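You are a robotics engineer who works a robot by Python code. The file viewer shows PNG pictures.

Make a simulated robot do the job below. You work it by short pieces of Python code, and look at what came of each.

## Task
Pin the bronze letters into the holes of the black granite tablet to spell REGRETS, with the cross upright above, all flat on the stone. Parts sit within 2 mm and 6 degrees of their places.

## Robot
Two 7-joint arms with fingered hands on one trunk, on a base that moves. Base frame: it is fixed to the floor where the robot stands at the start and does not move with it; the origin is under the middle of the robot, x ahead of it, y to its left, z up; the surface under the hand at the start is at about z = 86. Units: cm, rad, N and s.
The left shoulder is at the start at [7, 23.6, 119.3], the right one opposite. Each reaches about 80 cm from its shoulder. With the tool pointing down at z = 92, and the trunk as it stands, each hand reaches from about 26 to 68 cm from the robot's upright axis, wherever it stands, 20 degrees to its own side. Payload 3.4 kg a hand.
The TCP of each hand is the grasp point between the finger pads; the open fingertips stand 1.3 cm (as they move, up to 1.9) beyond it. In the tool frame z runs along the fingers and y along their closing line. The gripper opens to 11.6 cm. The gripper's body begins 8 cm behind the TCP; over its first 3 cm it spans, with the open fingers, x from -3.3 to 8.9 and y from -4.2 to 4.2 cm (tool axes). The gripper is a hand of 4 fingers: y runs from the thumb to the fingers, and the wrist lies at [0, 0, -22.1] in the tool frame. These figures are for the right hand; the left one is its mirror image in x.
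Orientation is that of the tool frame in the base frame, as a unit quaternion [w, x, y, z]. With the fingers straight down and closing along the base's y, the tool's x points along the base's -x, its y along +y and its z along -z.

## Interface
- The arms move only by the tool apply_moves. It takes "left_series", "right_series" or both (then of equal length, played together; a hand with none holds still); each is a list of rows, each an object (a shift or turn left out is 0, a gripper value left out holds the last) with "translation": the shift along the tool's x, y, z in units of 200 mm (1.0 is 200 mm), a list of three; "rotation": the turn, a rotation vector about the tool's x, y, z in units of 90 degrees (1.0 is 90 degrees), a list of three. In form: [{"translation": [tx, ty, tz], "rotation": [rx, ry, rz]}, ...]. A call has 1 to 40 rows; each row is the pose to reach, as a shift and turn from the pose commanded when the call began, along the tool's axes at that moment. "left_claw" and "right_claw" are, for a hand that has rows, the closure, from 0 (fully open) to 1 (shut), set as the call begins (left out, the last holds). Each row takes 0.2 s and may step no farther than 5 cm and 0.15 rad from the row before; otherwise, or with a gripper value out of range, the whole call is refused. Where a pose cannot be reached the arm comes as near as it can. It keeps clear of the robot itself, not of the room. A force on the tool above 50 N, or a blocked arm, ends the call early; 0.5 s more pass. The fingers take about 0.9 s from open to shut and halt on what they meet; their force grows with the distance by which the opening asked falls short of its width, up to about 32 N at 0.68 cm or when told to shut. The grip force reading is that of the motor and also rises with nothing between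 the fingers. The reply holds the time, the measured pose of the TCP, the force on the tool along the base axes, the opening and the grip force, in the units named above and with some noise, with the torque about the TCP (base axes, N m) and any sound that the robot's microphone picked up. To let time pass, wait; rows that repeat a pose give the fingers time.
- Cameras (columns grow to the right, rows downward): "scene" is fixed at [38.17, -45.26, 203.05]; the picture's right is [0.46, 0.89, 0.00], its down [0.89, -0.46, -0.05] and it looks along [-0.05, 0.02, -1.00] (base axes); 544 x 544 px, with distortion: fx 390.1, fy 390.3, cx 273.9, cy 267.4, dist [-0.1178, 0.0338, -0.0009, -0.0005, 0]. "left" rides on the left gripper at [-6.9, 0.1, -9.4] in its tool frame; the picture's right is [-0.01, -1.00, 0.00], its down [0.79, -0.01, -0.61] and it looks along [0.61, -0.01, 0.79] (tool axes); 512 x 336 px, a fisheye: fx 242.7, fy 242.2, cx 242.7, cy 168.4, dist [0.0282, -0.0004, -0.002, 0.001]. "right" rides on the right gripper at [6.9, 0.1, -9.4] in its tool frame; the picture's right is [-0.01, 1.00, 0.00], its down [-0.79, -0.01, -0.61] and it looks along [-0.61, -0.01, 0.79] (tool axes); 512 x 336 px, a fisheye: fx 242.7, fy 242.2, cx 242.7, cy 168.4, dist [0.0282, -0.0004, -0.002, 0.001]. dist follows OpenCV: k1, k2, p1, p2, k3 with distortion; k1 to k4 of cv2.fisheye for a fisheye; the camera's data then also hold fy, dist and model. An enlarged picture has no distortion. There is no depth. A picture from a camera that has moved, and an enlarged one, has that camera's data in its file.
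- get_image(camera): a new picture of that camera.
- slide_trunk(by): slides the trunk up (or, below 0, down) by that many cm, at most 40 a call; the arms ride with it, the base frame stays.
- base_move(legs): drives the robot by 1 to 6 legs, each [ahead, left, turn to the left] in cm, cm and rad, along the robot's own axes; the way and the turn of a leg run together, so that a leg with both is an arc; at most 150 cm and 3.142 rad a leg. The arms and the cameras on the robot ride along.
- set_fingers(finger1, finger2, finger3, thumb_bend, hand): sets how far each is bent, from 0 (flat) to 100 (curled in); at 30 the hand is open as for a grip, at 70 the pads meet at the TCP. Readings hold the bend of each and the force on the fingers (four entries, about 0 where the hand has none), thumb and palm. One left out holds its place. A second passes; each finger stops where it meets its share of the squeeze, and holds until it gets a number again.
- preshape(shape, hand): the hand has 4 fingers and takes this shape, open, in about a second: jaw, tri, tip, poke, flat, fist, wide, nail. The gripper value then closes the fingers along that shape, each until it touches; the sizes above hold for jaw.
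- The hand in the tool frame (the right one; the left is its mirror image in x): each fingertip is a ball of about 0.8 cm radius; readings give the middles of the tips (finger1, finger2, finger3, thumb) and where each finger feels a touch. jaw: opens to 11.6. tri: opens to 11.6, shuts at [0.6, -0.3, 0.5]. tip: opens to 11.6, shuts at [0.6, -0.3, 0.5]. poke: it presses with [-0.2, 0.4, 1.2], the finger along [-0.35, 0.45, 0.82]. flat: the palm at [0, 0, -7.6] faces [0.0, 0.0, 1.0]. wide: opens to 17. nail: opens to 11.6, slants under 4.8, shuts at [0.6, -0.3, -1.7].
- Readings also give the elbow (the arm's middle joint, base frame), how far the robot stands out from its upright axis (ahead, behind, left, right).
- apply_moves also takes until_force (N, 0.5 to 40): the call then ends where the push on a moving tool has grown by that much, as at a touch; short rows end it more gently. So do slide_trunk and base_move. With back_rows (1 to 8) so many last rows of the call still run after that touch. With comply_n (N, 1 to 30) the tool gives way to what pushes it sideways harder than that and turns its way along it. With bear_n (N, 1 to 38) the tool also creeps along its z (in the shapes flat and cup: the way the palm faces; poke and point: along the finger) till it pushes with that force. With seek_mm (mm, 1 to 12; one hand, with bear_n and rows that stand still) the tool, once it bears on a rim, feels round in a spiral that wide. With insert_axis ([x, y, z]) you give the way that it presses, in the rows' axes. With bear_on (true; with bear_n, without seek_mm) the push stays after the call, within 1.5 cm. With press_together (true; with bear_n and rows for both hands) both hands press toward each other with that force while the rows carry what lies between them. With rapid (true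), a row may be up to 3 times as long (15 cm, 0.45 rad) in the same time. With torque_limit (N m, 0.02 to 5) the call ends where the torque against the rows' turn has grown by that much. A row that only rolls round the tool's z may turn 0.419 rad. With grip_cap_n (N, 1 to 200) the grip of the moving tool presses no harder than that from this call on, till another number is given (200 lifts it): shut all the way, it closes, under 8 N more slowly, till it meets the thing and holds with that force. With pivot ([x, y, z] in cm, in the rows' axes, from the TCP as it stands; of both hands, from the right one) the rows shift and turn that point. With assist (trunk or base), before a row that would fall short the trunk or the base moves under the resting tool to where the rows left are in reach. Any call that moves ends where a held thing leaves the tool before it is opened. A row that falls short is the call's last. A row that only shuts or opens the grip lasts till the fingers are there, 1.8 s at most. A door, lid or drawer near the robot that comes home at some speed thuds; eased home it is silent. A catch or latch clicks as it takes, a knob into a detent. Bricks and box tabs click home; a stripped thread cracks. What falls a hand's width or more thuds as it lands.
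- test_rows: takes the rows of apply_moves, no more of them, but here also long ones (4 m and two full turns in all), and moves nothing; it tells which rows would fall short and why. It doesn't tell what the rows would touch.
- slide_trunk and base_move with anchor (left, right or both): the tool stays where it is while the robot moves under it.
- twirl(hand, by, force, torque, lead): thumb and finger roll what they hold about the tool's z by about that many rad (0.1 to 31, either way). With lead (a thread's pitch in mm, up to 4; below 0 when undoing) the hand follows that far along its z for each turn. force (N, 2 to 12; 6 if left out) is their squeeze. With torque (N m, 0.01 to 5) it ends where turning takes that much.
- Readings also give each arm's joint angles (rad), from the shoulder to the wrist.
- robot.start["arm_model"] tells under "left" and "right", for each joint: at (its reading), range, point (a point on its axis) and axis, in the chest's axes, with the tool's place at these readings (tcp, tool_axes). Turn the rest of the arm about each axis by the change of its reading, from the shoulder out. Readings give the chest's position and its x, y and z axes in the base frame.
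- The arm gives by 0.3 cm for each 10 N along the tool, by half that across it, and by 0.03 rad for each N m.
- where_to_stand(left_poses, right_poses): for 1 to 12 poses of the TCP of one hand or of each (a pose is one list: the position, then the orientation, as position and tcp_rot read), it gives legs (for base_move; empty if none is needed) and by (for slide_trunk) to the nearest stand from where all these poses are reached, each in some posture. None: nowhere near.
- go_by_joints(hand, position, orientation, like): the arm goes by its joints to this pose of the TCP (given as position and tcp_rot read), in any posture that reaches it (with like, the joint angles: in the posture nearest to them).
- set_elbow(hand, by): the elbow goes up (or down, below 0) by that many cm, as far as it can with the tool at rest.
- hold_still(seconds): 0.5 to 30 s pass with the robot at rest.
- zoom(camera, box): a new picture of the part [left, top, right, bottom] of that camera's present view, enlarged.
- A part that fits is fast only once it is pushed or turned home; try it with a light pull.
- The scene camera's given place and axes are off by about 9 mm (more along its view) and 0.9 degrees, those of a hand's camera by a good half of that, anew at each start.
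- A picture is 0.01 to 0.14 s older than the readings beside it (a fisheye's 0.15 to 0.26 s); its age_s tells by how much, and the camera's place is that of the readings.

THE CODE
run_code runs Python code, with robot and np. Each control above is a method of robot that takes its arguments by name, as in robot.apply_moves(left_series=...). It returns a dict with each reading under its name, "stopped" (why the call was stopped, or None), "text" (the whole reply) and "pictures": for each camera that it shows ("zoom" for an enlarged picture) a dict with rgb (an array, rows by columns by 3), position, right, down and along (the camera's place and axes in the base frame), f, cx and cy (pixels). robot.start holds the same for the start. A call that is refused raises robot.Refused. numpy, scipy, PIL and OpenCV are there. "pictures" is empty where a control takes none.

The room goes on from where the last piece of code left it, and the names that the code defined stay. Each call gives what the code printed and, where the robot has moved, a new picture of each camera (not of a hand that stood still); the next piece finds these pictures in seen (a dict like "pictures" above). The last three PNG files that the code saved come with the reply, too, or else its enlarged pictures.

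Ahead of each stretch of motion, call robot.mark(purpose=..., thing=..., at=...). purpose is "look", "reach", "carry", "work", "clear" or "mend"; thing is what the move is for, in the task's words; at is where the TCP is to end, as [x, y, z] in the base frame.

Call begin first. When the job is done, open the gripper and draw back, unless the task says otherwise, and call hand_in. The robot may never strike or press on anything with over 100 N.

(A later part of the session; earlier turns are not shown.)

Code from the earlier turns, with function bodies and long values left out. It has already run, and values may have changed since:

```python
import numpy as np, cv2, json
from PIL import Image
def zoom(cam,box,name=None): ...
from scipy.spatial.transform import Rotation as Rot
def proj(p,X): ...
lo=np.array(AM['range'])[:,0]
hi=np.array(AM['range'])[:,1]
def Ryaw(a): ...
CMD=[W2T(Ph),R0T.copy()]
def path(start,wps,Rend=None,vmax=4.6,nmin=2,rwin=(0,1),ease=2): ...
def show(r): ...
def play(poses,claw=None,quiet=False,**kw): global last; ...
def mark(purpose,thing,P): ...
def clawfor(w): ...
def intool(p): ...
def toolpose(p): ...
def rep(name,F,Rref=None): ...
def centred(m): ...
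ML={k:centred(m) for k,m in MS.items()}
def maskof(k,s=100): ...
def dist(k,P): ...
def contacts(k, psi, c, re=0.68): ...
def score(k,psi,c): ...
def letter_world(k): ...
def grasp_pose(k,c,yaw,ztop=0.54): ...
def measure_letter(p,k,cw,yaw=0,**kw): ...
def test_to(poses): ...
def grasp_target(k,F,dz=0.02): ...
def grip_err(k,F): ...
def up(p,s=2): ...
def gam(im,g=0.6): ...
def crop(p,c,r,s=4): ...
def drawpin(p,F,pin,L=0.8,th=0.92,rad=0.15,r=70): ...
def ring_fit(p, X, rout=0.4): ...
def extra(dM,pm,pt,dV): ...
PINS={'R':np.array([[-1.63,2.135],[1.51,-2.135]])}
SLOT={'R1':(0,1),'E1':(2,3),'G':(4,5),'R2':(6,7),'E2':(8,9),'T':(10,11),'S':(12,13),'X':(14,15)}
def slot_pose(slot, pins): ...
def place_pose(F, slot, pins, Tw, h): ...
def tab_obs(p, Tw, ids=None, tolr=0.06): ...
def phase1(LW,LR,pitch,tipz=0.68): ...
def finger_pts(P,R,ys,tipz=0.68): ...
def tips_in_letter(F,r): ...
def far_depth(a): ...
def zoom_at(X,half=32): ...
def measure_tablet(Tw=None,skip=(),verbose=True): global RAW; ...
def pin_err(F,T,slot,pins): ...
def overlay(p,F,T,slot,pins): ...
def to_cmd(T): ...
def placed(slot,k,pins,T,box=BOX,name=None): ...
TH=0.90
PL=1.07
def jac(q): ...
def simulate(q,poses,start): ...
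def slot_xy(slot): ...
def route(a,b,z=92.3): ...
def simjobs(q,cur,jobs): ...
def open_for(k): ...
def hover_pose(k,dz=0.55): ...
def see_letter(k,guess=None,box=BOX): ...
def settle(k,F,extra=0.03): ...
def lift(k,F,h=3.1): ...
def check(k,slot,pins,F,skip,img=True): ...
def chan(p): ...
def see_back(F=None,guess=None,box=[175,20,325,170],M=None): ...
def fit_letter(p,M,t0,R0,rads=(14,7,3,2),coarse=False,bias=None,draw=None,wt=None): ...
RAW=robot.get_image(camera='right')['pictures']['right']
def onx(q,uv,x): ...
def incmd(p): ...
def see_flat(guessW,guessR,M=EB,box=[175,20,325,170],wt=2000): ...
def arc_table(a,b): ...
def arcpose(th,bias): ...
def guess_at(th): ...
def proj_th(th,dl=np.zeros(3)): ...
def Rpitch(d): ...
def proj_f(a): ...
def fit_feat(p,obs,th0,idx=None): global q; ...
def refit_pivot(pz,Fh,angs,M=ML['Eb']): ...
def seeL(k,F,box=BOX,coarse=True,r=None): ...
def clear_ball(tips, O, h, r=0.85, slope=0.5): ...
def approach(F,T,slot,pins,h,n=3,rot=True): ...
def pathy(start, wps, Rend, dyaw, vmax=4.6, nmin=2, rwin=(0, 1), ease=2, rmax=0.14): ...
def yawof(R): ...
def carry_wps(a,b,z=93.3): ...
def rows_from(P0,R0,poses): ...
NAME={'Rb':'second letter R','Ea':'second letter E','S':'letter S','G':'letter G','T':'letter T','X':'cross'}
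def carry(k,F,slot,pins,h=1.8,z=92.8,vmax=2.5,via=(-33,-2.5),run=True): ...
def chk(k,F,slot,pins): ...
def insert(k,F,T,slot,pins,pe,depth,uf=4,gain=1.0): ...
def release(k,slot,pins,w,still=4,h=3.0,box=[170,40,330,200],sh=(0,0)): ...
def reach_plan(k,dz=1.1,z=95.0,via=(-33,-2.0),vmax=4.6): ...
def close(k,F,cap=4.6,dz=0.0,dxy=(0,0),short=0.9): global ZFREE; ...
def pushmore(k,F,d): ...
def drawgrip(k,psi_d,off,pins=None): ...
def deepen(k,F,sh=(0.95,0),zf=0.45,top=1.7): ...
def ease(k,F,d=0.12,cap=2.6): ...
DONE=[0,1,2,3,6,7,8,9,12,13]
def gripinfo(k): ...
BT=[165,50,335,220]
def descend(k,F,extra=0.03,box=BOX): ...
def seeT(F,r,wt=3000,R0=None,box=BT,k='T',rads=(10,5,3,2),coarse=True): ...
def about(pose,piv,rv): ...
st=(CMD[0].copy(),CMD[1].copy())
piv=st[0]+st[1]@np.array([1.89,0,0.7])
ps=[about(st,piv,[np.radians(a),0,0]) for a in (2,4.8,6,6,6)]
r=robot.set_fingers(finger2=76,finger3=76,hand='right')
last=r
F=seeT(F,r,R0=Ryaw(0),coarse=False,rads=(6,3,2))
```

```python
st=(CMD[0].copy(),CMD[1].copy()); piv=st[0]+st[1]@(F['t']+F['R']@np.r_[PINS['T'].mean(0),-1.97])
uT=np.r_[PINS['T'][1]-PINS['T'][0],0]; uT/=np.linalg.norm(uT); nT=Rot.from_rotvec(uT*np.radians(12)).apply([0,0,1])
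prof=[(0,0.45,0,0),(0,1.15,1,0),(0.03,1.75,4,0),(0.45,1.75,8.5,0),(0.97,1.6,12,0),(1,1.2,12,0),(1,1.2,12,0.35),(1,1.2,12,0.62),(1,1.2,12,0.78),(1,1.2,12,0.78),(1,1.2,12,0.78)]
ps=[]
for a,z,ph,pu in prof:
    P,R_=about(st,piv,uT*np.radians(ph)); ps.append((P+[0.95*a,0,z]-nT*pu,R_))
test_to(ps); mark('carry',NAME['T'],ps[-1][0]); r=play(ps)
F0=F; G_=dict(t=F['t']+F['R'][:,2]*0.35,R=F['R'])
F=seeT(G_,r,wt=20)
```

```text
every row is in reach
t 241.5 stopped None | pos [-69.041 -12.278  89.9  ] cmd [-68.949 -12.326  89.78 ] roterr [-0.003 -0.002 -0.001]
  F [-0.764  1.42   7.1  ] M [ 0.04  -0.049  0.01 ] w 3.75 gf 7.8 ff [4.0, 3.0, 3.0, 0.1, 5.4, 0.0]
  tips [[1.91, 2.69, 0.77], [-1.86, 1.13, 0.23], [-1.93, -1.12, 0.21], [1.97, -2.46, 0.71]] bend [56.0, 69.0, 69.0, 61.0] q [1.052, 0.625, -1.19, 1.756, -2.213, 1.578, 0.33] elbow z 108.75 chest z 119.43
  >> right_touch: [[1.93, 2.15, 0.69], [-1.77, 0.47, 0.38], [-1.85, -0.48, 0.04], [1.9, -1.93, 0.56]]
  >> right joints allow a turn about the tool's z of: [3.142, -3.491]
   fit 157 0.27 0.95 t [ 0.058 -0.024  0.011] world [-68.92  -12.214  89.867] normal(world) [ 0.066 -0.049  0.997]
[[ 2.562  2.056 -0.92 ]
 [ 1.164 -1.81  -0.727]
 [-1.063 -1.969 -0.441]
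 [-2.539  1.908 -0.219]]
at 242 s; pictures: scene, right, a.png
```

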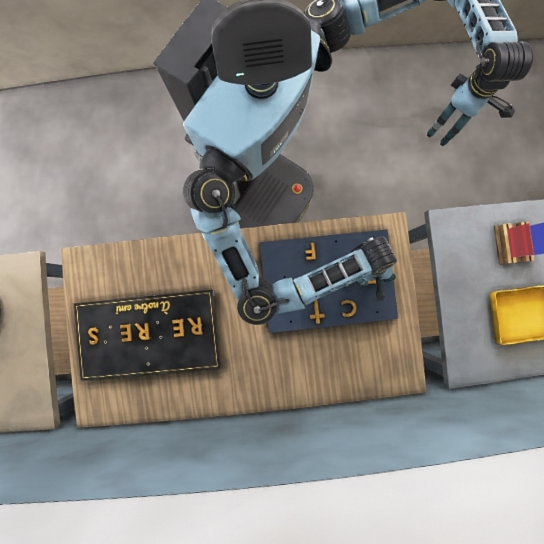

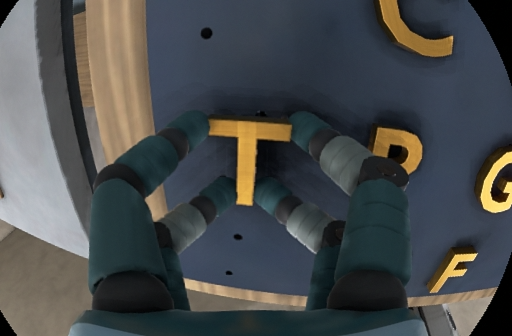

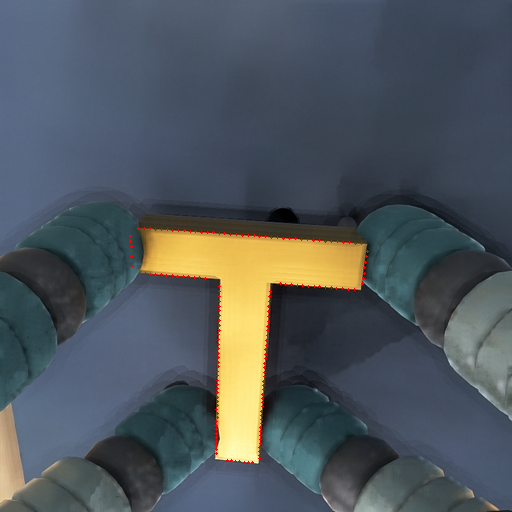

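```python
st=(CMD[0].copy(),CMD[1].copy()); Rl=st[1]@F['R']; piv=st[0]+st[1]@F['t']
rv=np.cross(Rl[:,2],[0,0,1])
ps=[]
for z,a in ((0.35,0),(0.85,0.3),(1.4,0.75),(1.7,1),(1.7,1),(1.7,1)):
    P,R_=about(st,piv,rv*a); ps.append((P+[0,0,z],R_))
mark('carry',NAME['T'],ps[-1][0]); r=play(ps)
F=seeT(F,r,wt=5)
pz=zoom('right',[235,95,315,175]); im=cv2.resize(gam(pz['rgb'],0.6),None,fx=2,fy=2,interpolation=cv2.INTER_CUBIC); q=intool(pz)
for zf,col in ((0,(255,0,0)),(-TH,(0,255,255))):
    P_=ML['T']['P'].copy(); P_[:,2]=zf
    for u_ in proj(q,P_@F['R'].T+F['t']): cv2.circle(im,(int(round(u_[0]*2+.5)),int(round(u_[1]*2+.5))),1,col,-1)
a=np.linspace(0,2*np.pi,25); C=np.c_[PINS['T'][1,0]+.175*np.cos(a),PINS['T'][1,1]+.175*np.sin(a),np.full(25,-TH-PL+0.17)]
cv2.polylines(im,[np.round(proj(q,C@F['R'].T+F['t'])*2+.5).astype(np.int32)],True,(0,255,0),1)
Image.fromarray(im).save('b.png')
```

```text
t 242.8 stopped None | pos [-69.002 -12.102  91.31 ] cmd [-68.949 -12.326  91.485] roterr [-0.002 -0.001 -0.001]
  F [ 0.704 -0.157  0.2  ] M [ 0.    0.   -0.02] w 3.73 gf 6.6 ff [3.6, 2.8, 2.1, 0.1, 4.2, 0.0]
  tips [[1.93, 2.78, 0.75], [-1.86, 1.13, 0.23], [-1.93, -1.12, 0.21], [1.9, -2.49, 0.68]] bend [56.0, 69.0, 69.0, 61.0] q [1.096, 0.592, -1.166, 1.691, -2.121, 1.653, 0.288] elbow z 109.29 chest z 119.48
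  >> right_touch: [[1.88, 2.27, 0.71], [-1.87, 0.42, 0.31], [-1.89, -0.52, 0.06], [1.92, -1.88, 0.72]]
  >> right joints allow a turn about the tool's z of: [3.142, -3.316]
   fit 158 0.27 0.99 t [0.043 0.    0.048] world [-68.9   -12.249  91.175] normal(world) [0.012 0.015 1.   ]
[[ 2.638  2.105 -0.808]
 [ 1.156 -1.788 -0.702]
 [-1.074 -1.956 -0.44 ]
 [-2.585  1.838 -0.152]]
at 243 s; pictures: scene, right, a.png, b.png
```

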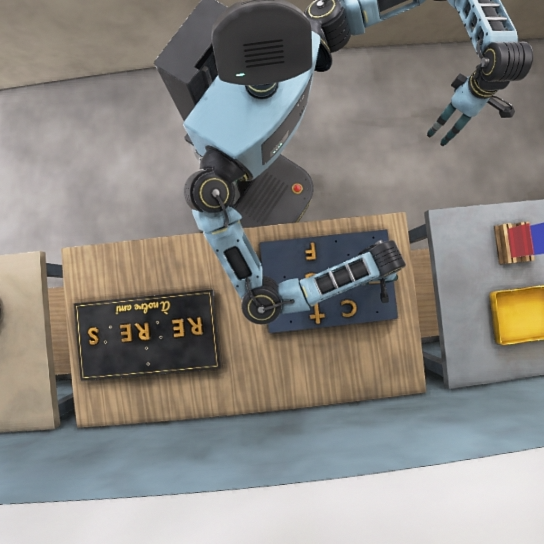

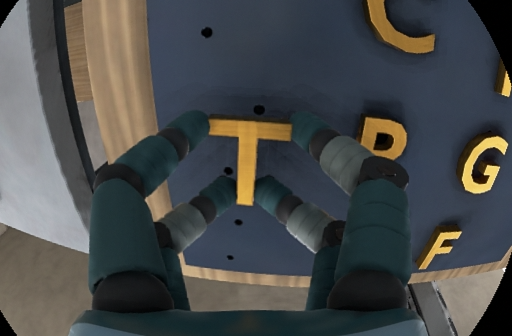

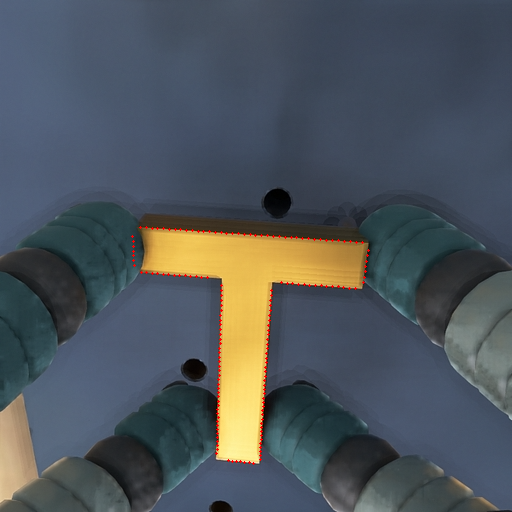

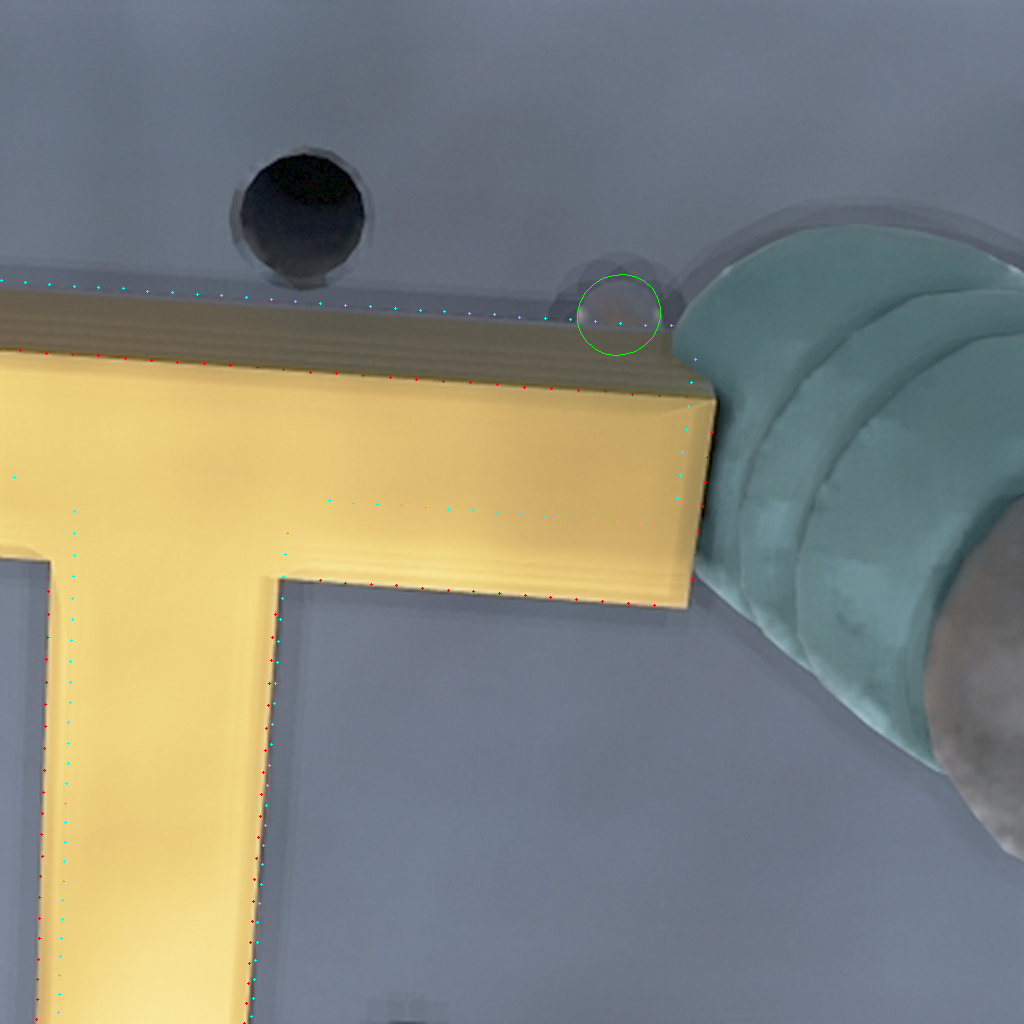

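```python
TWC=(np.array([-1.15,-1.58,87.8]),np.eye(3))
ps=carry('T',F,'T',PINS['T'],z=93.0,via=(-33,-2.5),h=2.05,vmax=3.0)
print([P.round(1).tolist() for P,R in ps[:4]+ps[-7:]])
tT,RT_=slot_pose('T',PINS['T'])
ON=[]
for k_,sl,pn in (('Ea','E2','E'),('S','S','S')):
    t_,R_=slot_pose(sl,PINS[pn]); ON.append((ML[k_]['P']@R_.T+t_-tT)@RT_)
ON=np.vstack(ON)
for h in (2.05,1.07,0.9,0.75): print(h,clear_ball(tips_in_letter(F,last),ON,h))
```

```text
32 [ 9.396 -3.04  90.79 ] [ 0.871 -0.6    2.42 ]
every row is in reach
margin [ 1.636 -0.046  0.687  0.13   0.753  0.322  0.963]
[[-68.4, -12.2, 92.0], [-67.2, -11.9, 92.8], [-65.1, -11.3, 93.0], [-62.2, -10.5, 93.0], [2.8, -3.0, 93.0], [5.8, -3.0, 93.0], [8.0, -3.0, 92.5], [9.0, -3.0, 91.4], [9.4, -3.0, 90.8], [9.4, -3.0, 90.8], [9.4, -3.0, 90.8]]
2.05 [0.82 1.91 2.13 1.33]
1.07 [0.27 1.47 1.67 0.56]
0.9 [0.2  1.39 1.6  0.46]
0.75 [0.14 1.32 1.53 0.38]
at 243 s; pictures: scene
```

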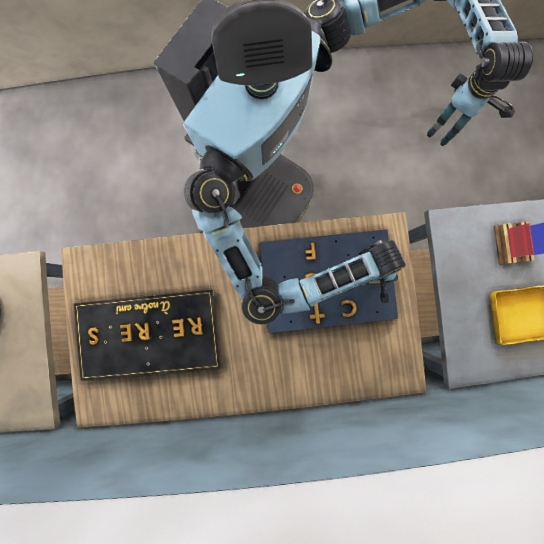

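```python
Pp,Rp=ps[-1]; Q=simulate(last['right_joint angles'],ps,CMD); print([(round(P[0]),round(q_[1],2)) for (P,R),q_ in zip(ps,Q)][16:])
a=CMD[0].copy()
for yv,z in ((-2.5,92.6),(2,92.6),(5,92.6)):
    wps=[np.r_[a[:2]+[1.5,0.4],z],np.r_[a[:2]+[6,1.8],z],np.array([-33,yv*0.5-1,z]),np.array([-5,yv,z]),np.r_[Pp[:2]+[-1.5,0.3],z],Pp]
    p2=path(CMD,wps,Rp,vmax=3.0,ease=3,rwin=(0.1,0.9)); Q=simulate(last['right_joint angles'],p2,CMD); print(yv,len(p2),np.minimum(Q[:,:7]-lo,hi-Q[:,:7]).min(0),Q[-1])
```

```text
[(-24, np.float64(2.36)), (-21, np.float64(2.43)), (-18, np.float64(2.48)), (-15, np.float64(2.52)), (-12, np.float64(2.56)), (-9, np.float64(2.59)), (-6, np.float64(2.6)), (-3, np.float64(2.61)), (0, np.float64(2.61)), (3, np.float64(2.6)), (6, np.float64(2.58)), (8, np.float64(2.55)), (9, np.float64(2.53)), (9, np.float64(2.52)), (9, np.float64(2.52)), (9, np.float64(2.52))]
-2.5 30 [ 1.645 -0.025  0.684  0.148  0.752  0.33   0.959] [  1.322   2.514  -1.882   1.373  -1.076   1.078  -2.043 123.549]
2 31 [1.654 0.034 0.68  0.226 0.751 0.33  0.955] [  1.313   2.512  -1.885   1.373  -1.064   1.071  -2.047 123.721]
5 31 [1.666 0.04  0.676 0.274 0.752 0.33  0.951] [  1.302   2.509  -1.89    1.373  -1.051   1.064  -2.051 123.918]
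at 243 s; pictures: none, as the robot has not moved
```

```python
yv,z=2.5,92.7
wps=[np.r_[a[:2]+[1.5,0.4],z],np.r_[a[:2]+[6,1.8],z],np.array([-33,yv*0.5-1,z]),np.array([-5,yv,z]),np.r_[Pp[:2]+[-1.3,0.5],z],Pp]
ps=path(CMD,wps,Rp,vmax=3.0,ease=3,rwin=(0.1,0.9)); ps+=[ps[-1]]*2; test_to(ps)
mark('carry',NAME['T'],Pp); r=play(ps)
def chkT(F,k='T',slot='T',box=BT):
    F=seeT(F,last,wt=5,k=k,box=box); T=measure_tablet(skip=tuple(DONE)+SLOT[slot]); pe=pin_err(F,T,slot,PINS[slot])
    Image.fromarray(overlay(F['p'],F,T,slot,PINS[slot])[100:1020,100:1020]).save('a.png'); return F,T,pe
F,T,pe=chkT(F)
```

```text
every row is in reach
t 250.2 stopped None | pos [ 9.486 -3.096 90.78 ] cmd [ 9.396 -3.04  90.79 ] roterr [-0.006 -0.006 -0.002]
  F [-0.18   0.466  0.3  ] M [-0.002 -0.022  0.02 ] w 3.74 gf 6.1 ff [3.6, 2.3, 1.9, 0.0, 4.1, 0.0]
  tips [[1.93, 2.78, 0.75], [-1.86, 1.13, 0.23], [-1.93, -1.12, 0.21], [1.9, -2.49, 0.68]] bend [56.0, 69.0, 69.0, 61.0] q [1.309, 2.51, -1.892, 1.37, -1.065, 1.066, -2.046] elbow z 123.77 chest z 119.49
  >> right_touch: [[1.87, 2.13, 0.76], [-1.8, 0.29, 0.16], [-1.88, -0.56, 0.2], [1.91, -1.94, 0.63]]
  >> right joints allow a turn about the tool's z of: [6.109, -0.873]
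   fit 157 0.23 0.99 t [0.091 0.024 0.043] world [ 9.492 -3.146 90.681] normal(world) [0.028 0.    1.   ]
[[ 2.632  2.066 -0.738]
 [ 1.165 -1.833 -0.665]
 [-1.071 -2.01  -0.479]
 [-2.609  1.778 -0.258]]
tablet: holes [4, 5, 14] res [0.007 0.004 0.004] | world [-1.304 -1.72  87.786] [ 0.013 -0.036  0.009]
   pin tips rel. holes (x,y,height) [[0.185, -0.017, 0.928], [0.215, -0.031, 0.867]] letter tilt/yaw deg [-0.045  1.652 -0.413]
at 250 s; pictures: scene, right, a.png
```

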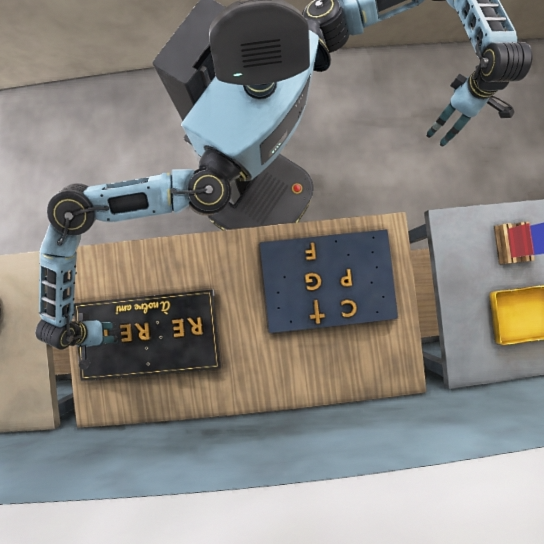

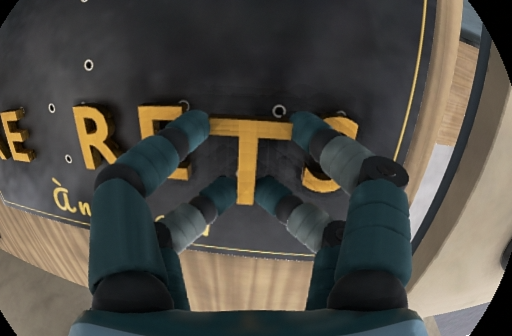

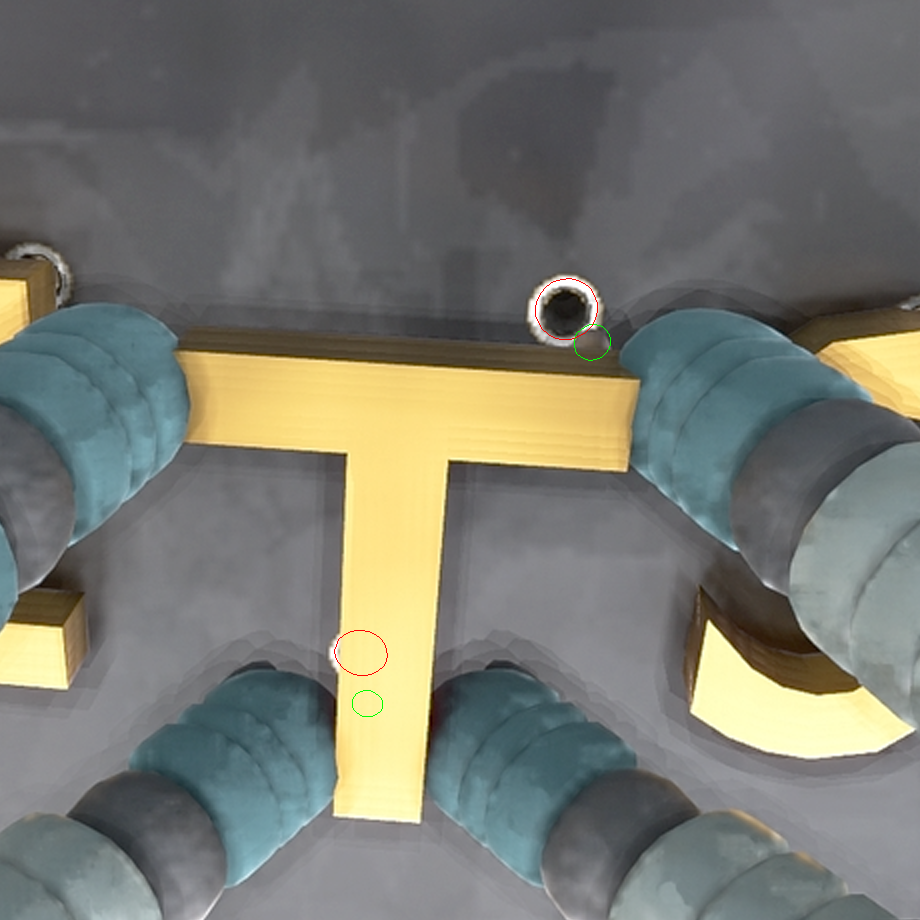

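```python
ps=approach(F,T,'T',PINS['T'],PL+0.22)
ps=[(P+np.array([-0.03,0,0]),R) for P,R in ps]
print(ps[-1][0]-CMD[0]); mark('carry',NAME['T'],ps[-1][0])
r=play(ps,until_force=4)
F,T,pe=chkT(F)
```

```text
[-0.291  0.02  -0.698]
t 251.4 stopped None | pos [ 9.022 -3.2   90.11 ] cmd [ 9.105 -3.02  90.093] roterr [-0.002  0.    -0.001]
  F [-0.108  0.28  -0.1  ] M [-0.042  0.026 -0.02 ] w 3.74 gf 6.1 ff [3.8, 2.3, 2.0, 0.0, 4.0, 0.0]
  tips [[1.93, 2.78, 0.75], [-1.86, 1.13, 0.23], [-1.93, -1.12, 0.21], [1.9, -2.49, 0.68]] bend [56.0, 69.0, 69.0, 61.0] q [1.3, 2.512, -1.908, 1.408, -1.089, 1.021, -2.021] elbow z 124.12 chest z 119.49
  >> right_touch: [[1.89, 2.19, 0.74], [-1.87, 0.42, 0.18], [-1.95, -0.51, 0.15], [1.87, -1.88, 0.6]]
  >> right joints allow a turn about the tool's z of: [6.109, -1.047]
   fit 157 0.25 1.0 t [0.097 0.023 0.033] world [ 9.164 -2.959 90.028] normal(world) [ 0.006 -0.006  1.   ]
[[ 2.632  2.061 -0.749]
 [ 1.165 -1.838 -0.672]
 [-1.071 -2.016 -0.487]
 [-2.609  1.773 -0.272]]
tablet: holes [4, 5, 14] res [0.009 0.005 0.004] | world [-1.145 -1.488 87.759] [-0.013 -0.049  0.161]
   pin tips rel. holes (x,y,height) [[-0.248, -0.079, 0.279], [-0.245, -0.081, 0.29]] letter tilt/yaw deg [ 0.337  0.398 -0.04 ]
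at 251 s; pictures: scene, right, a.png
```

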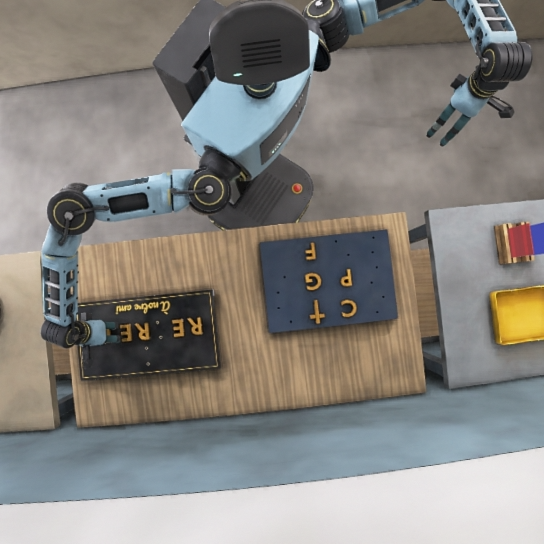

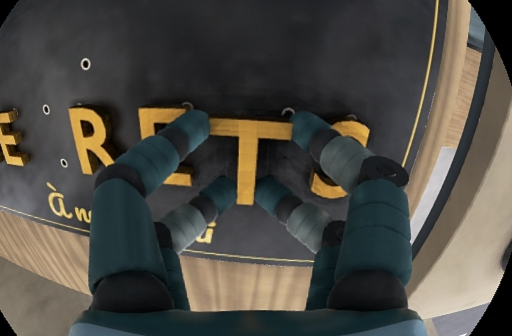

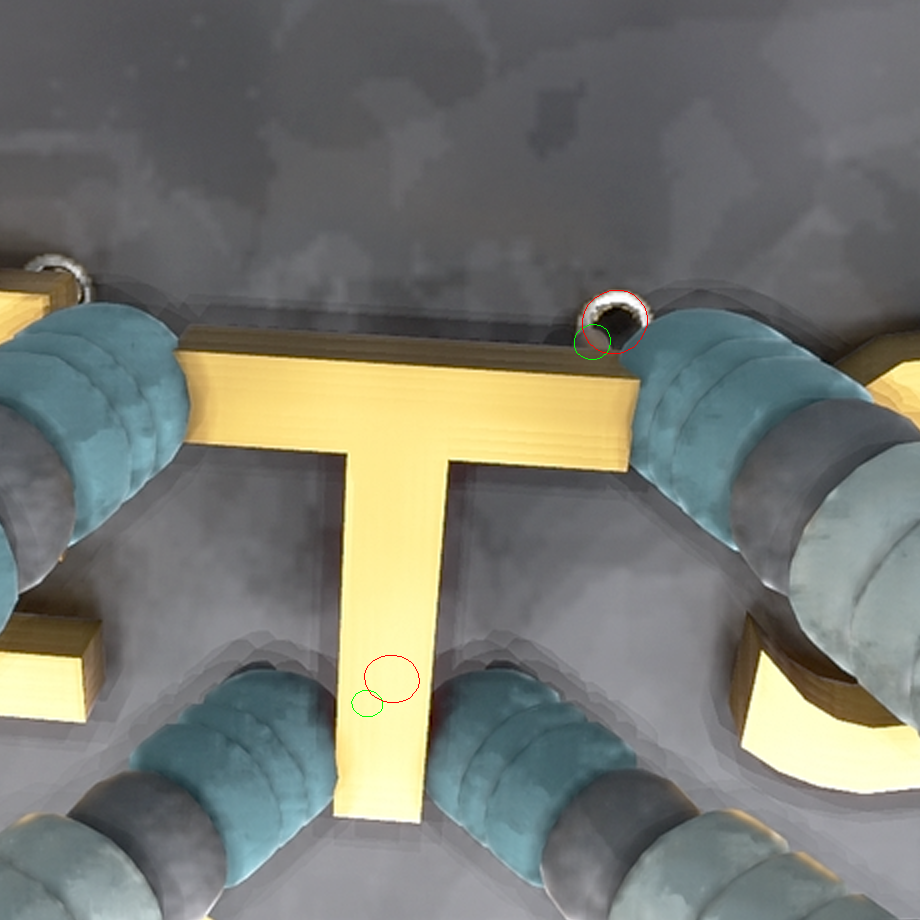

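```python
c0,R_=CMD[0].copy(),CMD[1].copy(); d=np.array([0.23,0.08,-0.2])
ps=[(c0+d*a,R_) for a in ([.7,.7,.3],[1,1,.8],[1,1,1],[1,1,1],[1,1,1])]
mark('carry',NAME['T'],ps[-1][0]); r=play(ps,until_force=4)
F,T,pe=chkT(F)
```

```text
t 252.6 stopped None | pos [ 9.31  -3.057 89.97 ] cmd [ 9.335 -2.94  89.893] roterr [-0.002  0.    -0.001]
  F [-0.144  0.373 -0.1  ] M [-0.007  0.019  0.   ] w 3.74 gf 6.3 ff [3.7, 2.3, 2.0, 0.0, 3.9, 0.1]
  tips [[1.93, 2.78, 0.75], [-1.86, 1.13, 0.23], [-1.93, -1.12, 0.21], [1.9, -2.49, 0.68]] bend [56.0, 69.0, 69.0, 61.0] q [1.307, 2.503, -1.915, 1.393, -1.087, 1.023, -2.028] elbow z 123.82 chest z 119.49
  >> right_touch: [[1.97, 2.19, 0.66], [-1.8, 0.36, 0.24], [-1.92, -0.5, 0.18], [1.92, -1.97, 0.56]]
  >> right joints allow a turn about the tool's z of: [6.109, -1.047]
   fit 155 0.25 0.99 t [0.096 0.023 0.034] world [ 9.293 -2.96  89.752] normal(world) [ 0.005 -0.003  1.   ]
[[ 2.633  2.063 -0.744]
 [ 1.166 -1.836 -0.672]
 [-1.071 -2.014 -0.489]
 [-2.609  1.774 -0.272]]
tablet: holes [4, 5, 14] res [0.007 0.004 0.004] | world [-1.253 -1.646 87.695] [ 0.009 -0.039  0.041]
   pin tips rel. holes (x,y,height) [[-0.004, 0.095, 0.074], [-0.003, 0.094, 0.077]] letter tilt/yaw deg [ 0.183  0.311 -0.019]
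at 253 s; pictures: scene, a.png
```

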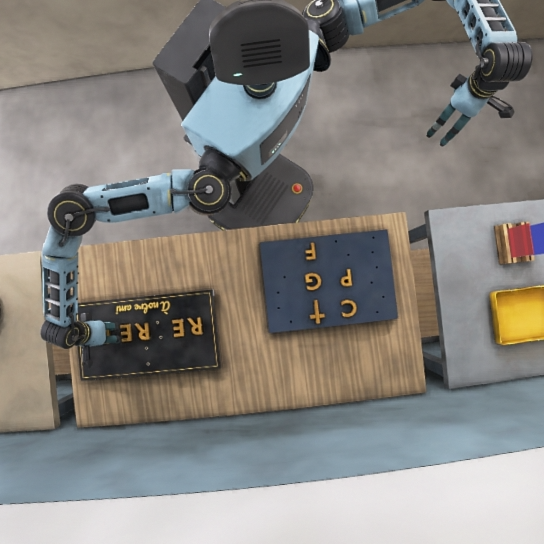

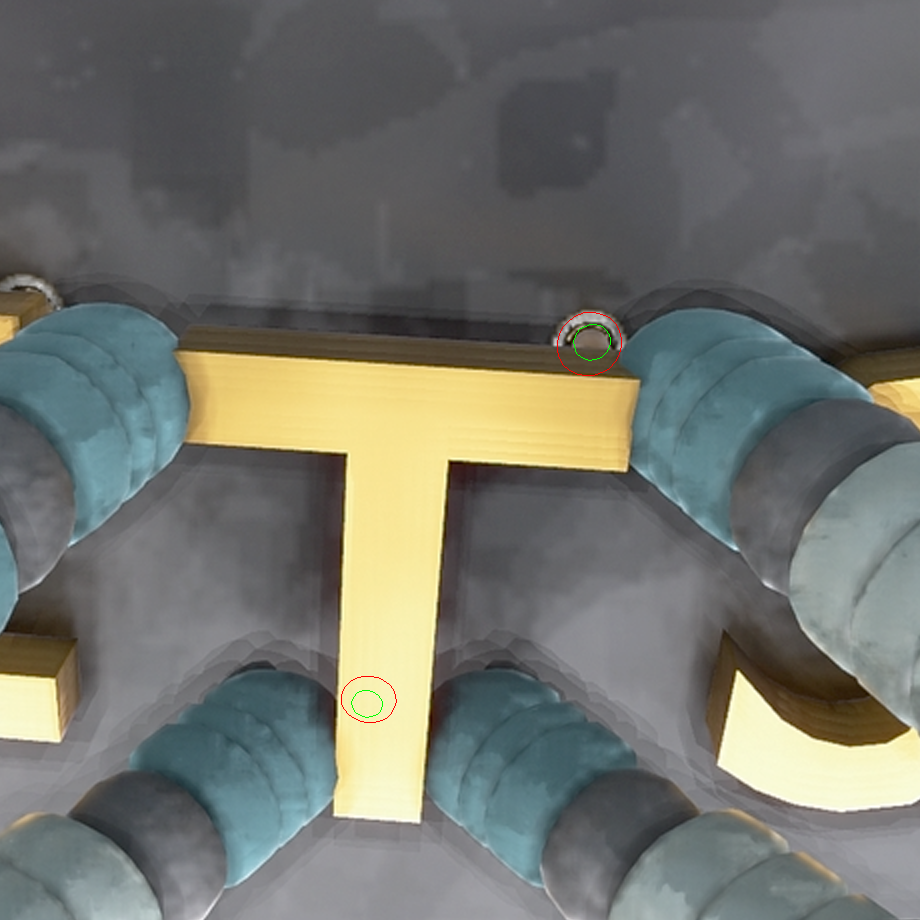

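```python
c0,R_=CMD[0].copy(),CMD[1].copy(); d=np.array([0,-0.05,-0.48])
ps=[(c0+d*a,R_) for a in ([1,1,.15],[1,1,.45],[1,1,.75],[1,1,1],[1,1,1],[1,1,1])]
mark('carry',NAME['T'],ps[-1][0]); r=play(ps,until_force=6)
F,T,pe=chkT(F)
```

```text
t 254.3 stopped None | pos [ 9.332 -3.059 89.5  ] cmd [ 9.335 -2.99  89.413] roterr [-0.001 -0.002 -0.001]
  F [-0.626  0.509  1.7  ] M [ 0.007 -0.019  0.03 ] w 3.75 gf 6.6 ff [3.4, 4.2, 2.0, 0.0, 3.6, 0.0]
  tips [[1.84, 2.85, 0.6], [-1.86, 1.13, 0.23], [-1.93, -1.12, 0.21], [1.94, -2.37, 0.65]] bend [56.0, 69.0, 69.0, 61.0] q [1.311, 2.499, -1.923, 1.391, -1.091, 1.016, -2.03] elbow z 123.64 chest z 119.5
  >> right_touch: [[1.85, 2.46, 0.78], [-2.08, 0.64, 0.67], [-1.96, -0.39, 0.2], [1.86, -1.85, 0.56]]
  >> right joints allow a turn about the tool's z of: [6.109, -1.047]
   fit 148 0.34 1.0 t [0.066 0.041 0.026] world [ 9.269 -2.819 89.549] normal(world) [0.004 0.044 0.999]
[[ 2.686  2.028 -0.525]
 [ 1.156 -1.765 -0.762]
 [-1.079 -1.965 -0.584]
 [-2.519  1.839 -0.155]]
tablet: holes [4, 5, 14] res [0.007 0.004 0.004] | world [-1.237 -1.423 87.884] [ 0.023 -0.031  0.145]
   pin tips rel. holes (x,y,height) [[-0.055, -0.095, -0.213], [-0.033, -0.111, -0.41]] letter tilt/yaw deg [-2.524  0.233 -0.309]
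at 254 s; pictures: scene, right, a.png
```

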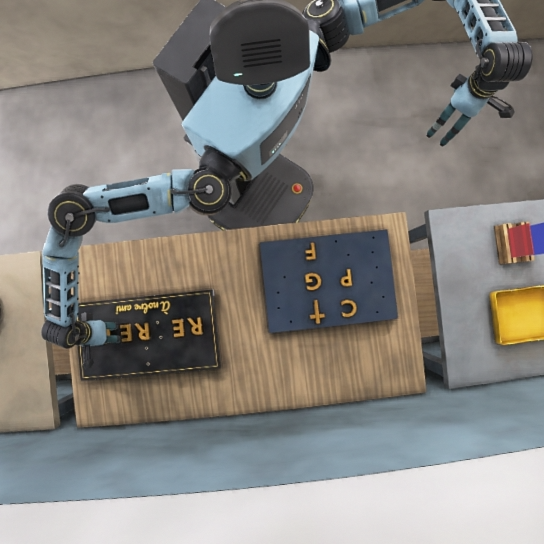

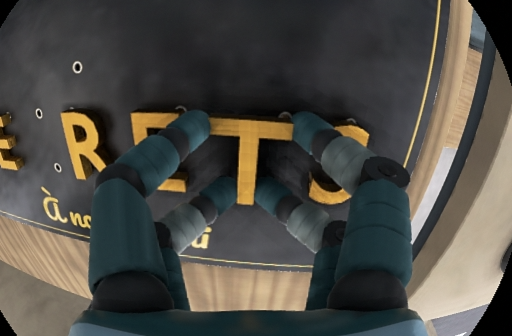

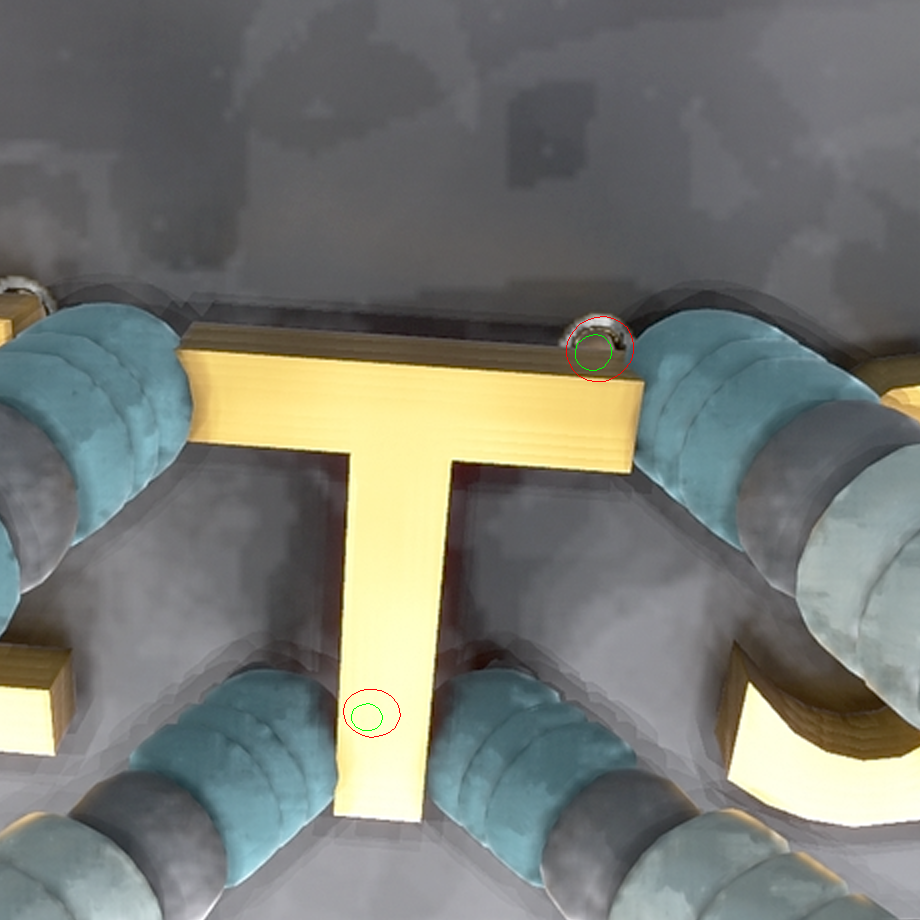

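```python
mark('clear',NAME['T'],CMD[0]+[0,0,3])
r=robot.set_fingers(finger1=53.5,finger2=64,finger3=64,thumb_bend=55.5,hand='right'); last=r; show(r)
T=measure_tablet(skip=tuple(DONE)+SLOT['T'])
tl_,Rl=slot_pose('T',PINS['T'])
p=zoom('right',BT); Fp=fit_letter(p,ML['T'],T[0]+T[1]@tl_,T[1]@Rl,coarse=True,draw=True,bias=0.0); pe=pin_err(Fp,T,'T',PINS['T']); print(Fp['n'],Fp['rms'],Fp['good']); Image.fromarray(Fp['im']).save('a.png'); print(tips_in_letter(Fp,r))
```

```text
t 255.7 stopped None | pos [ 9.52  -3.018 89.55 ] cmd [ 9.335 -2.99  89.413] roterr [-0.001 -0.005 -0.003]
  F [4.2   0.231 4.6  ] M [-0.019 -0.007 -0.01 ] w 4.61 gf 5.1 ff [2.6, 1.2, 0.0, 0.1, 6.0, 0.0]
  tips [[1.89, 2.9, 0.73], [-1.94, 1.79, 0.2], [-1.92, -1.74, 0.05], [1.91, -3.18, 0.58]] bend [55.0, 64.0, 65.0, 55.0] q [1.312, 2.501, -1.922, 1.389, -1.091, 1.014, -2.03] elbow z 123.57 chest z 119.5
  >> right_touch: [[1.5, 3.67, 0.69], [-2.35, 1.92, 1.08], -, [1.53, -3.56, 1.17]]
tablet: holes [4, 5, 14] res [0.005 0.003 0.003] | world [-1.135 -1.677 87.951] [ 0.007 -0.026 -0.024]
   pin tips rel. holes (x,y,height) [[-0.08, -0.022, -0.848], [-0.067, -0.033, -1.043]] letter tilt/yaw deg [-2.527  0.16  -0.191]
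155 0.3981726580044342 1.0
[[ 2.956  2.007 -0.039]
 [ 2.042 -1.907 -0.198]
 [-1.46  -2.108  0.227]
 [-3.084  1.668  0.585]]
at 256 s; pictures: scene, right, a.png
```

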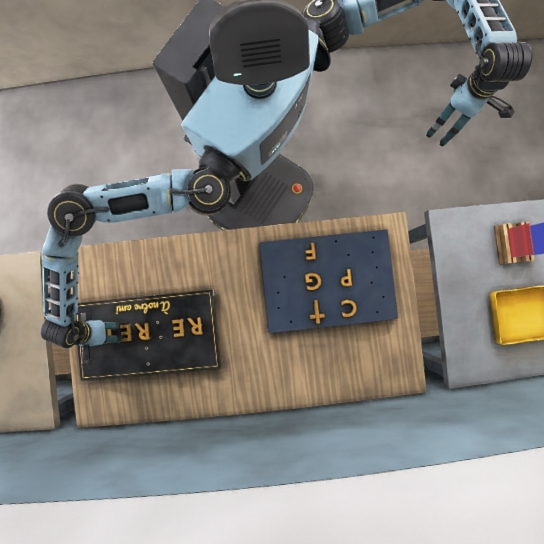

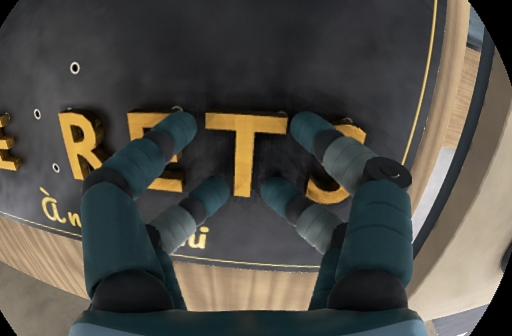

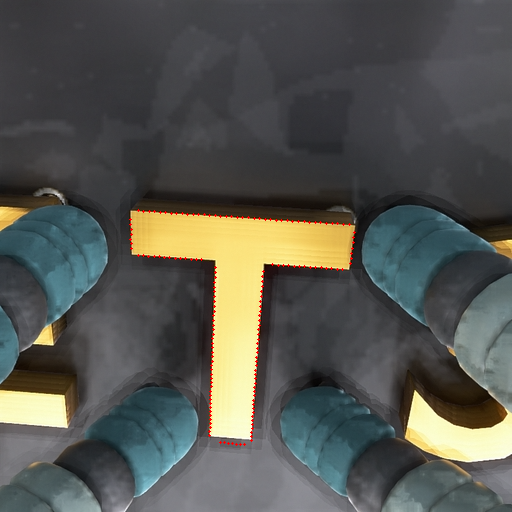

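```python
c0,R_=CMD[0].copy(),CMD[1].copy()
ps=[(c0+np.array([0.05*min(1,d),0,d]),R_) for d in (0.25,0.6,1.2,2.0,2.8,3.3,3.3,3.3)]
r=play(ps)
T=measure_tablet(skip=tuple(DONE)+SLOT['T'])
def flatcheck(slot,k,pins,T,half=3.3):
    tl_,Rl=slot_pose(slot,pins); t0=T[0]+T[1]@tl_; R0=T[1]@Rl
    q0=intool(RAW); uv=proj(q0,ML[k]['P']@R0.T+t0); c=(uv.min(0)+uv.max(0))/2; h=(uv.max(0)-uv.min(0)).max()/2+10
    b=[int(max(0,c[0]-h)),int(max(0,c[1]-h)),int(min(512,c[0]+h)),int(min(336,c[1]+h))]
    p=zoom('right',b); q=intool(p); im=gam(p['rgb'],0.6)
    for zf,col in ((0,(255,0,0)),(-TH,(0,255,255))):
        P_=ML[k]['P'].copy(); P_[:,2]=zf
        for u_ in proj(q,P_[::2]@R0.T+t0): cv2.circle(im,(int(round(u_[0])),int(round(u_[1]))),1,col,-1)
    Fp=fit_letter(p,ML[k],t0,R0,rads=(7,4,3,2),wt=300,bias=0.0); print(slot,Fp['n'],round(Fp['rms'],2),round(Fp['good'],2),end=''); pin_err(Fp,T,slot,pins)
    return cv2.resize(im,(512,512))
ims=[flatcheck(s_,k_,PINS[p_],T) for s_,k_,p_ in (('E2','Ea','E'),('T','T','T'),('S','S','S'))]
Image.fromarray(np.hstack(ims)).save('a.png')
```

```text
t 257.7 stopped None | pos [ 9.279 -3.004 92.61 ] cmd [ 9.385 -2.99  92.713] roterr [-0.001 -0.003 -0.003]
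  F [-0.235 -1.056  0.2  ] M [-0.024 -0.02   0.   ] w 4.78 gf 0.0 ff [0.0, 0.0, 0.0, 0.0, 0.0, 0.1]
  tips [[1.87, 3.23, 0.53], [-1.88, 1.67, 0.52], [-1.9, -1.55, 0.48], [1.93, -3.03, 0.53]] bend [53.0, 64.0, 64.0, 55.0] q [1.253, 2.532, -1.843, 1.415, -1.065, 1.07, -2.025] elbow z 125.26 chest z 119.5
  >> right joints allow a turn about the tool's z of: [6.109, -1.047]
tablet: holes [4, 5, 14] res [0.005 0.003 0.003] | world [-1.253 -1.524 87.806] [ 0.006 -0.024  0.063]
E2 120 0.28 0.99   pin tips rel. holes (x,y,height) [[-0.001, -0.021, -1.034], [0.01, -0.054, -1.029]] letter tilt/yaw deg [ 0.129  0.108 -0.213]
T 165 0.52 0.98   pin tips rel. holes (x,y,height) [[-0.08, 0.035, -1.005], [-0.054, 0.022, -0.998]] letter tilt/yaw deg [ 0.105  0.023 -0.362]
S 98 0.43 0.93   pin tips rel. holes (x,y,height) [[-0.038, -0.029, -0.958], [-0.001, -0.037, -0.96]] letter tilt/yaw deg [-0.025 -0.005 -0.498]
at 258 s; pictures: scene, right, a.png
```

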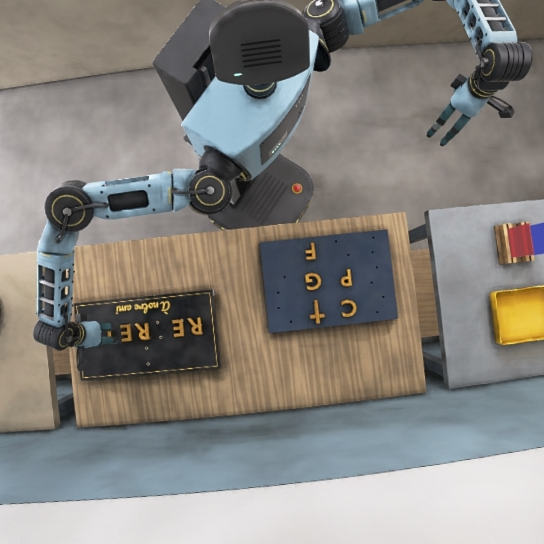

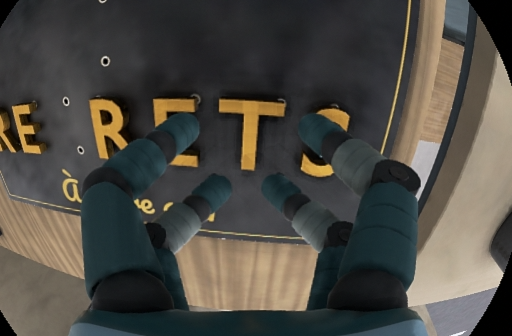

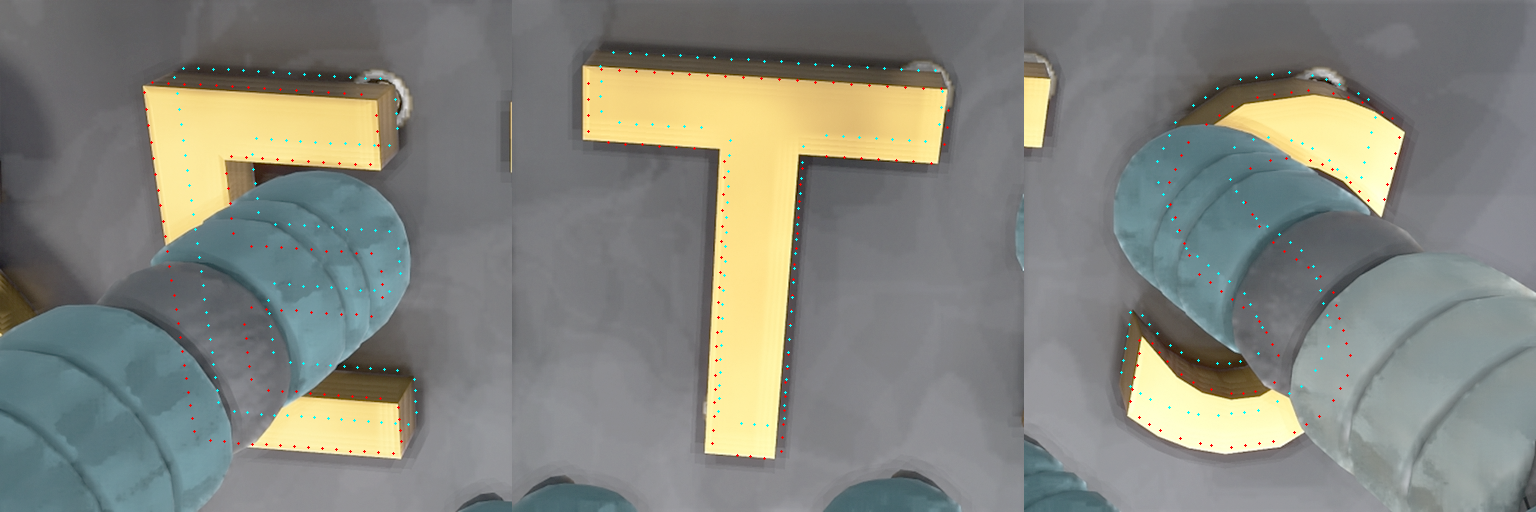

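```python
DONE=[0,1,2,3,6,7,8,9,10,11,12,13]
PINS['G']=np.array([[0.39,2.182],[0.933,-2.182]])
im=drawgrip('G',90,0.0,PINS['G']); im2=drawgrip('X',90,0.68,np.array([[0,-2.3],[0,2.3]]))
Image.fromarray(np.hstack([im,im2])).save('a.png')
ps,Q=reach_plan('G',via=(-33,-3),dz=1.2)
```

```text
G (90, 0.0) [ 0.32 -0.  ] [2.38 2.5  2.46 2.42] [  4.755   0.    -49.721  45.006]
X (90, 0.68) [-0.02  0.68] [1.14 1.14 1.12 1.16] [ 4.239 -0.21  -0.     5.764]
18 [-51.107 -12.333  90.526] 4.640000000000086
right hand would fall short: row 5, 6 (row 5: joint 2 at its end (1 is at the shoulder); short by 2.4 cm and 0.0 rad; another posture of the arm reaches the last pose; with assist the robot looks for a place from which the rows are in reach)
margin [ 1.583 -0.049  0.75   0.199  0.884  0.195  1.024] end [  0.559   1.02   -0.673   2.17   -1.979   1.794   0.187 107.176]
at 258 s; pictures: scene, a.png
```

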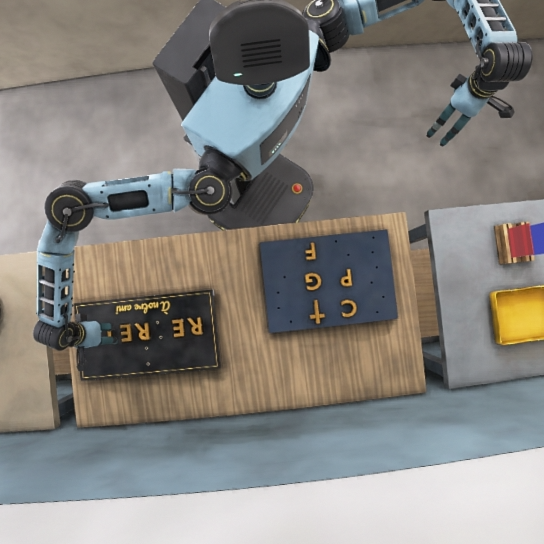

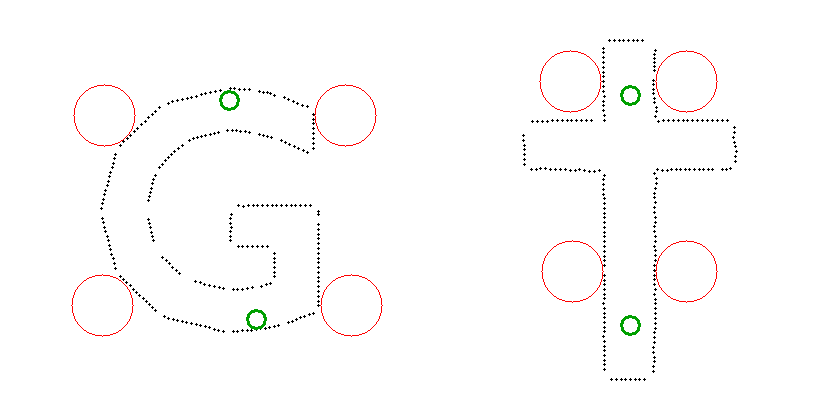

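```python
def reach_plan2(k,dz=1.2,z=93.5,yv=2.0,rwin=(0,0.35)):
    Ph,Rh=hover_pose(k,dz=dz); v=np.array([-33,yv-3]); d=(v-Ph[:2])/np.linalg.norm(v-Ph[:2])
    wps=[np.array([min(CMD[0][0]-8,-4),yv,z]),np.r_[v,z],np.r_[Ph[:2]+d*7,z],np.r_[Ph[:2]+d*1.2,z-0.3],Ph]
    ps=path(CMD,wps,Rh,vmax=4.6,rwin=rwin); ps+=[ps[-1]]*2
    print(len(ps),Ph,open_for(k)); test_to(ps)
    Q=simulate(last['right_joint angles'],ps,CMD); print('margin',np.minimum(Q[:,:7]-lo,hi-Q[:,:7]).min(0),'end',Q[-1]); print([P.round(1).tolist() for P,R in ps[-7:]])
    return ps,Q
ps,Q=reach_plan2('G')
```

```text
19 [-51.107 -12.333  90.526] 4.640000000000086
every row is in reach
margin [1.744 0.038 0.742 0.273 0.962 0.299 1.033] end [  0.734   1.107  -0.878   2.17   -1.9     1.691   0.228 110.096]
[[-41.2, -6.1, 93.5], [-44.9, -8.4, 93.5], [-48.5, -10.7, 93.2], [-50.6, -12.0, 91.9], [-51.1, -12.3, 90.5], [-51.1, -12.3, 90.5], [-51.1, -12.3, 90.5]]
at 258 s; pictures: scene
```

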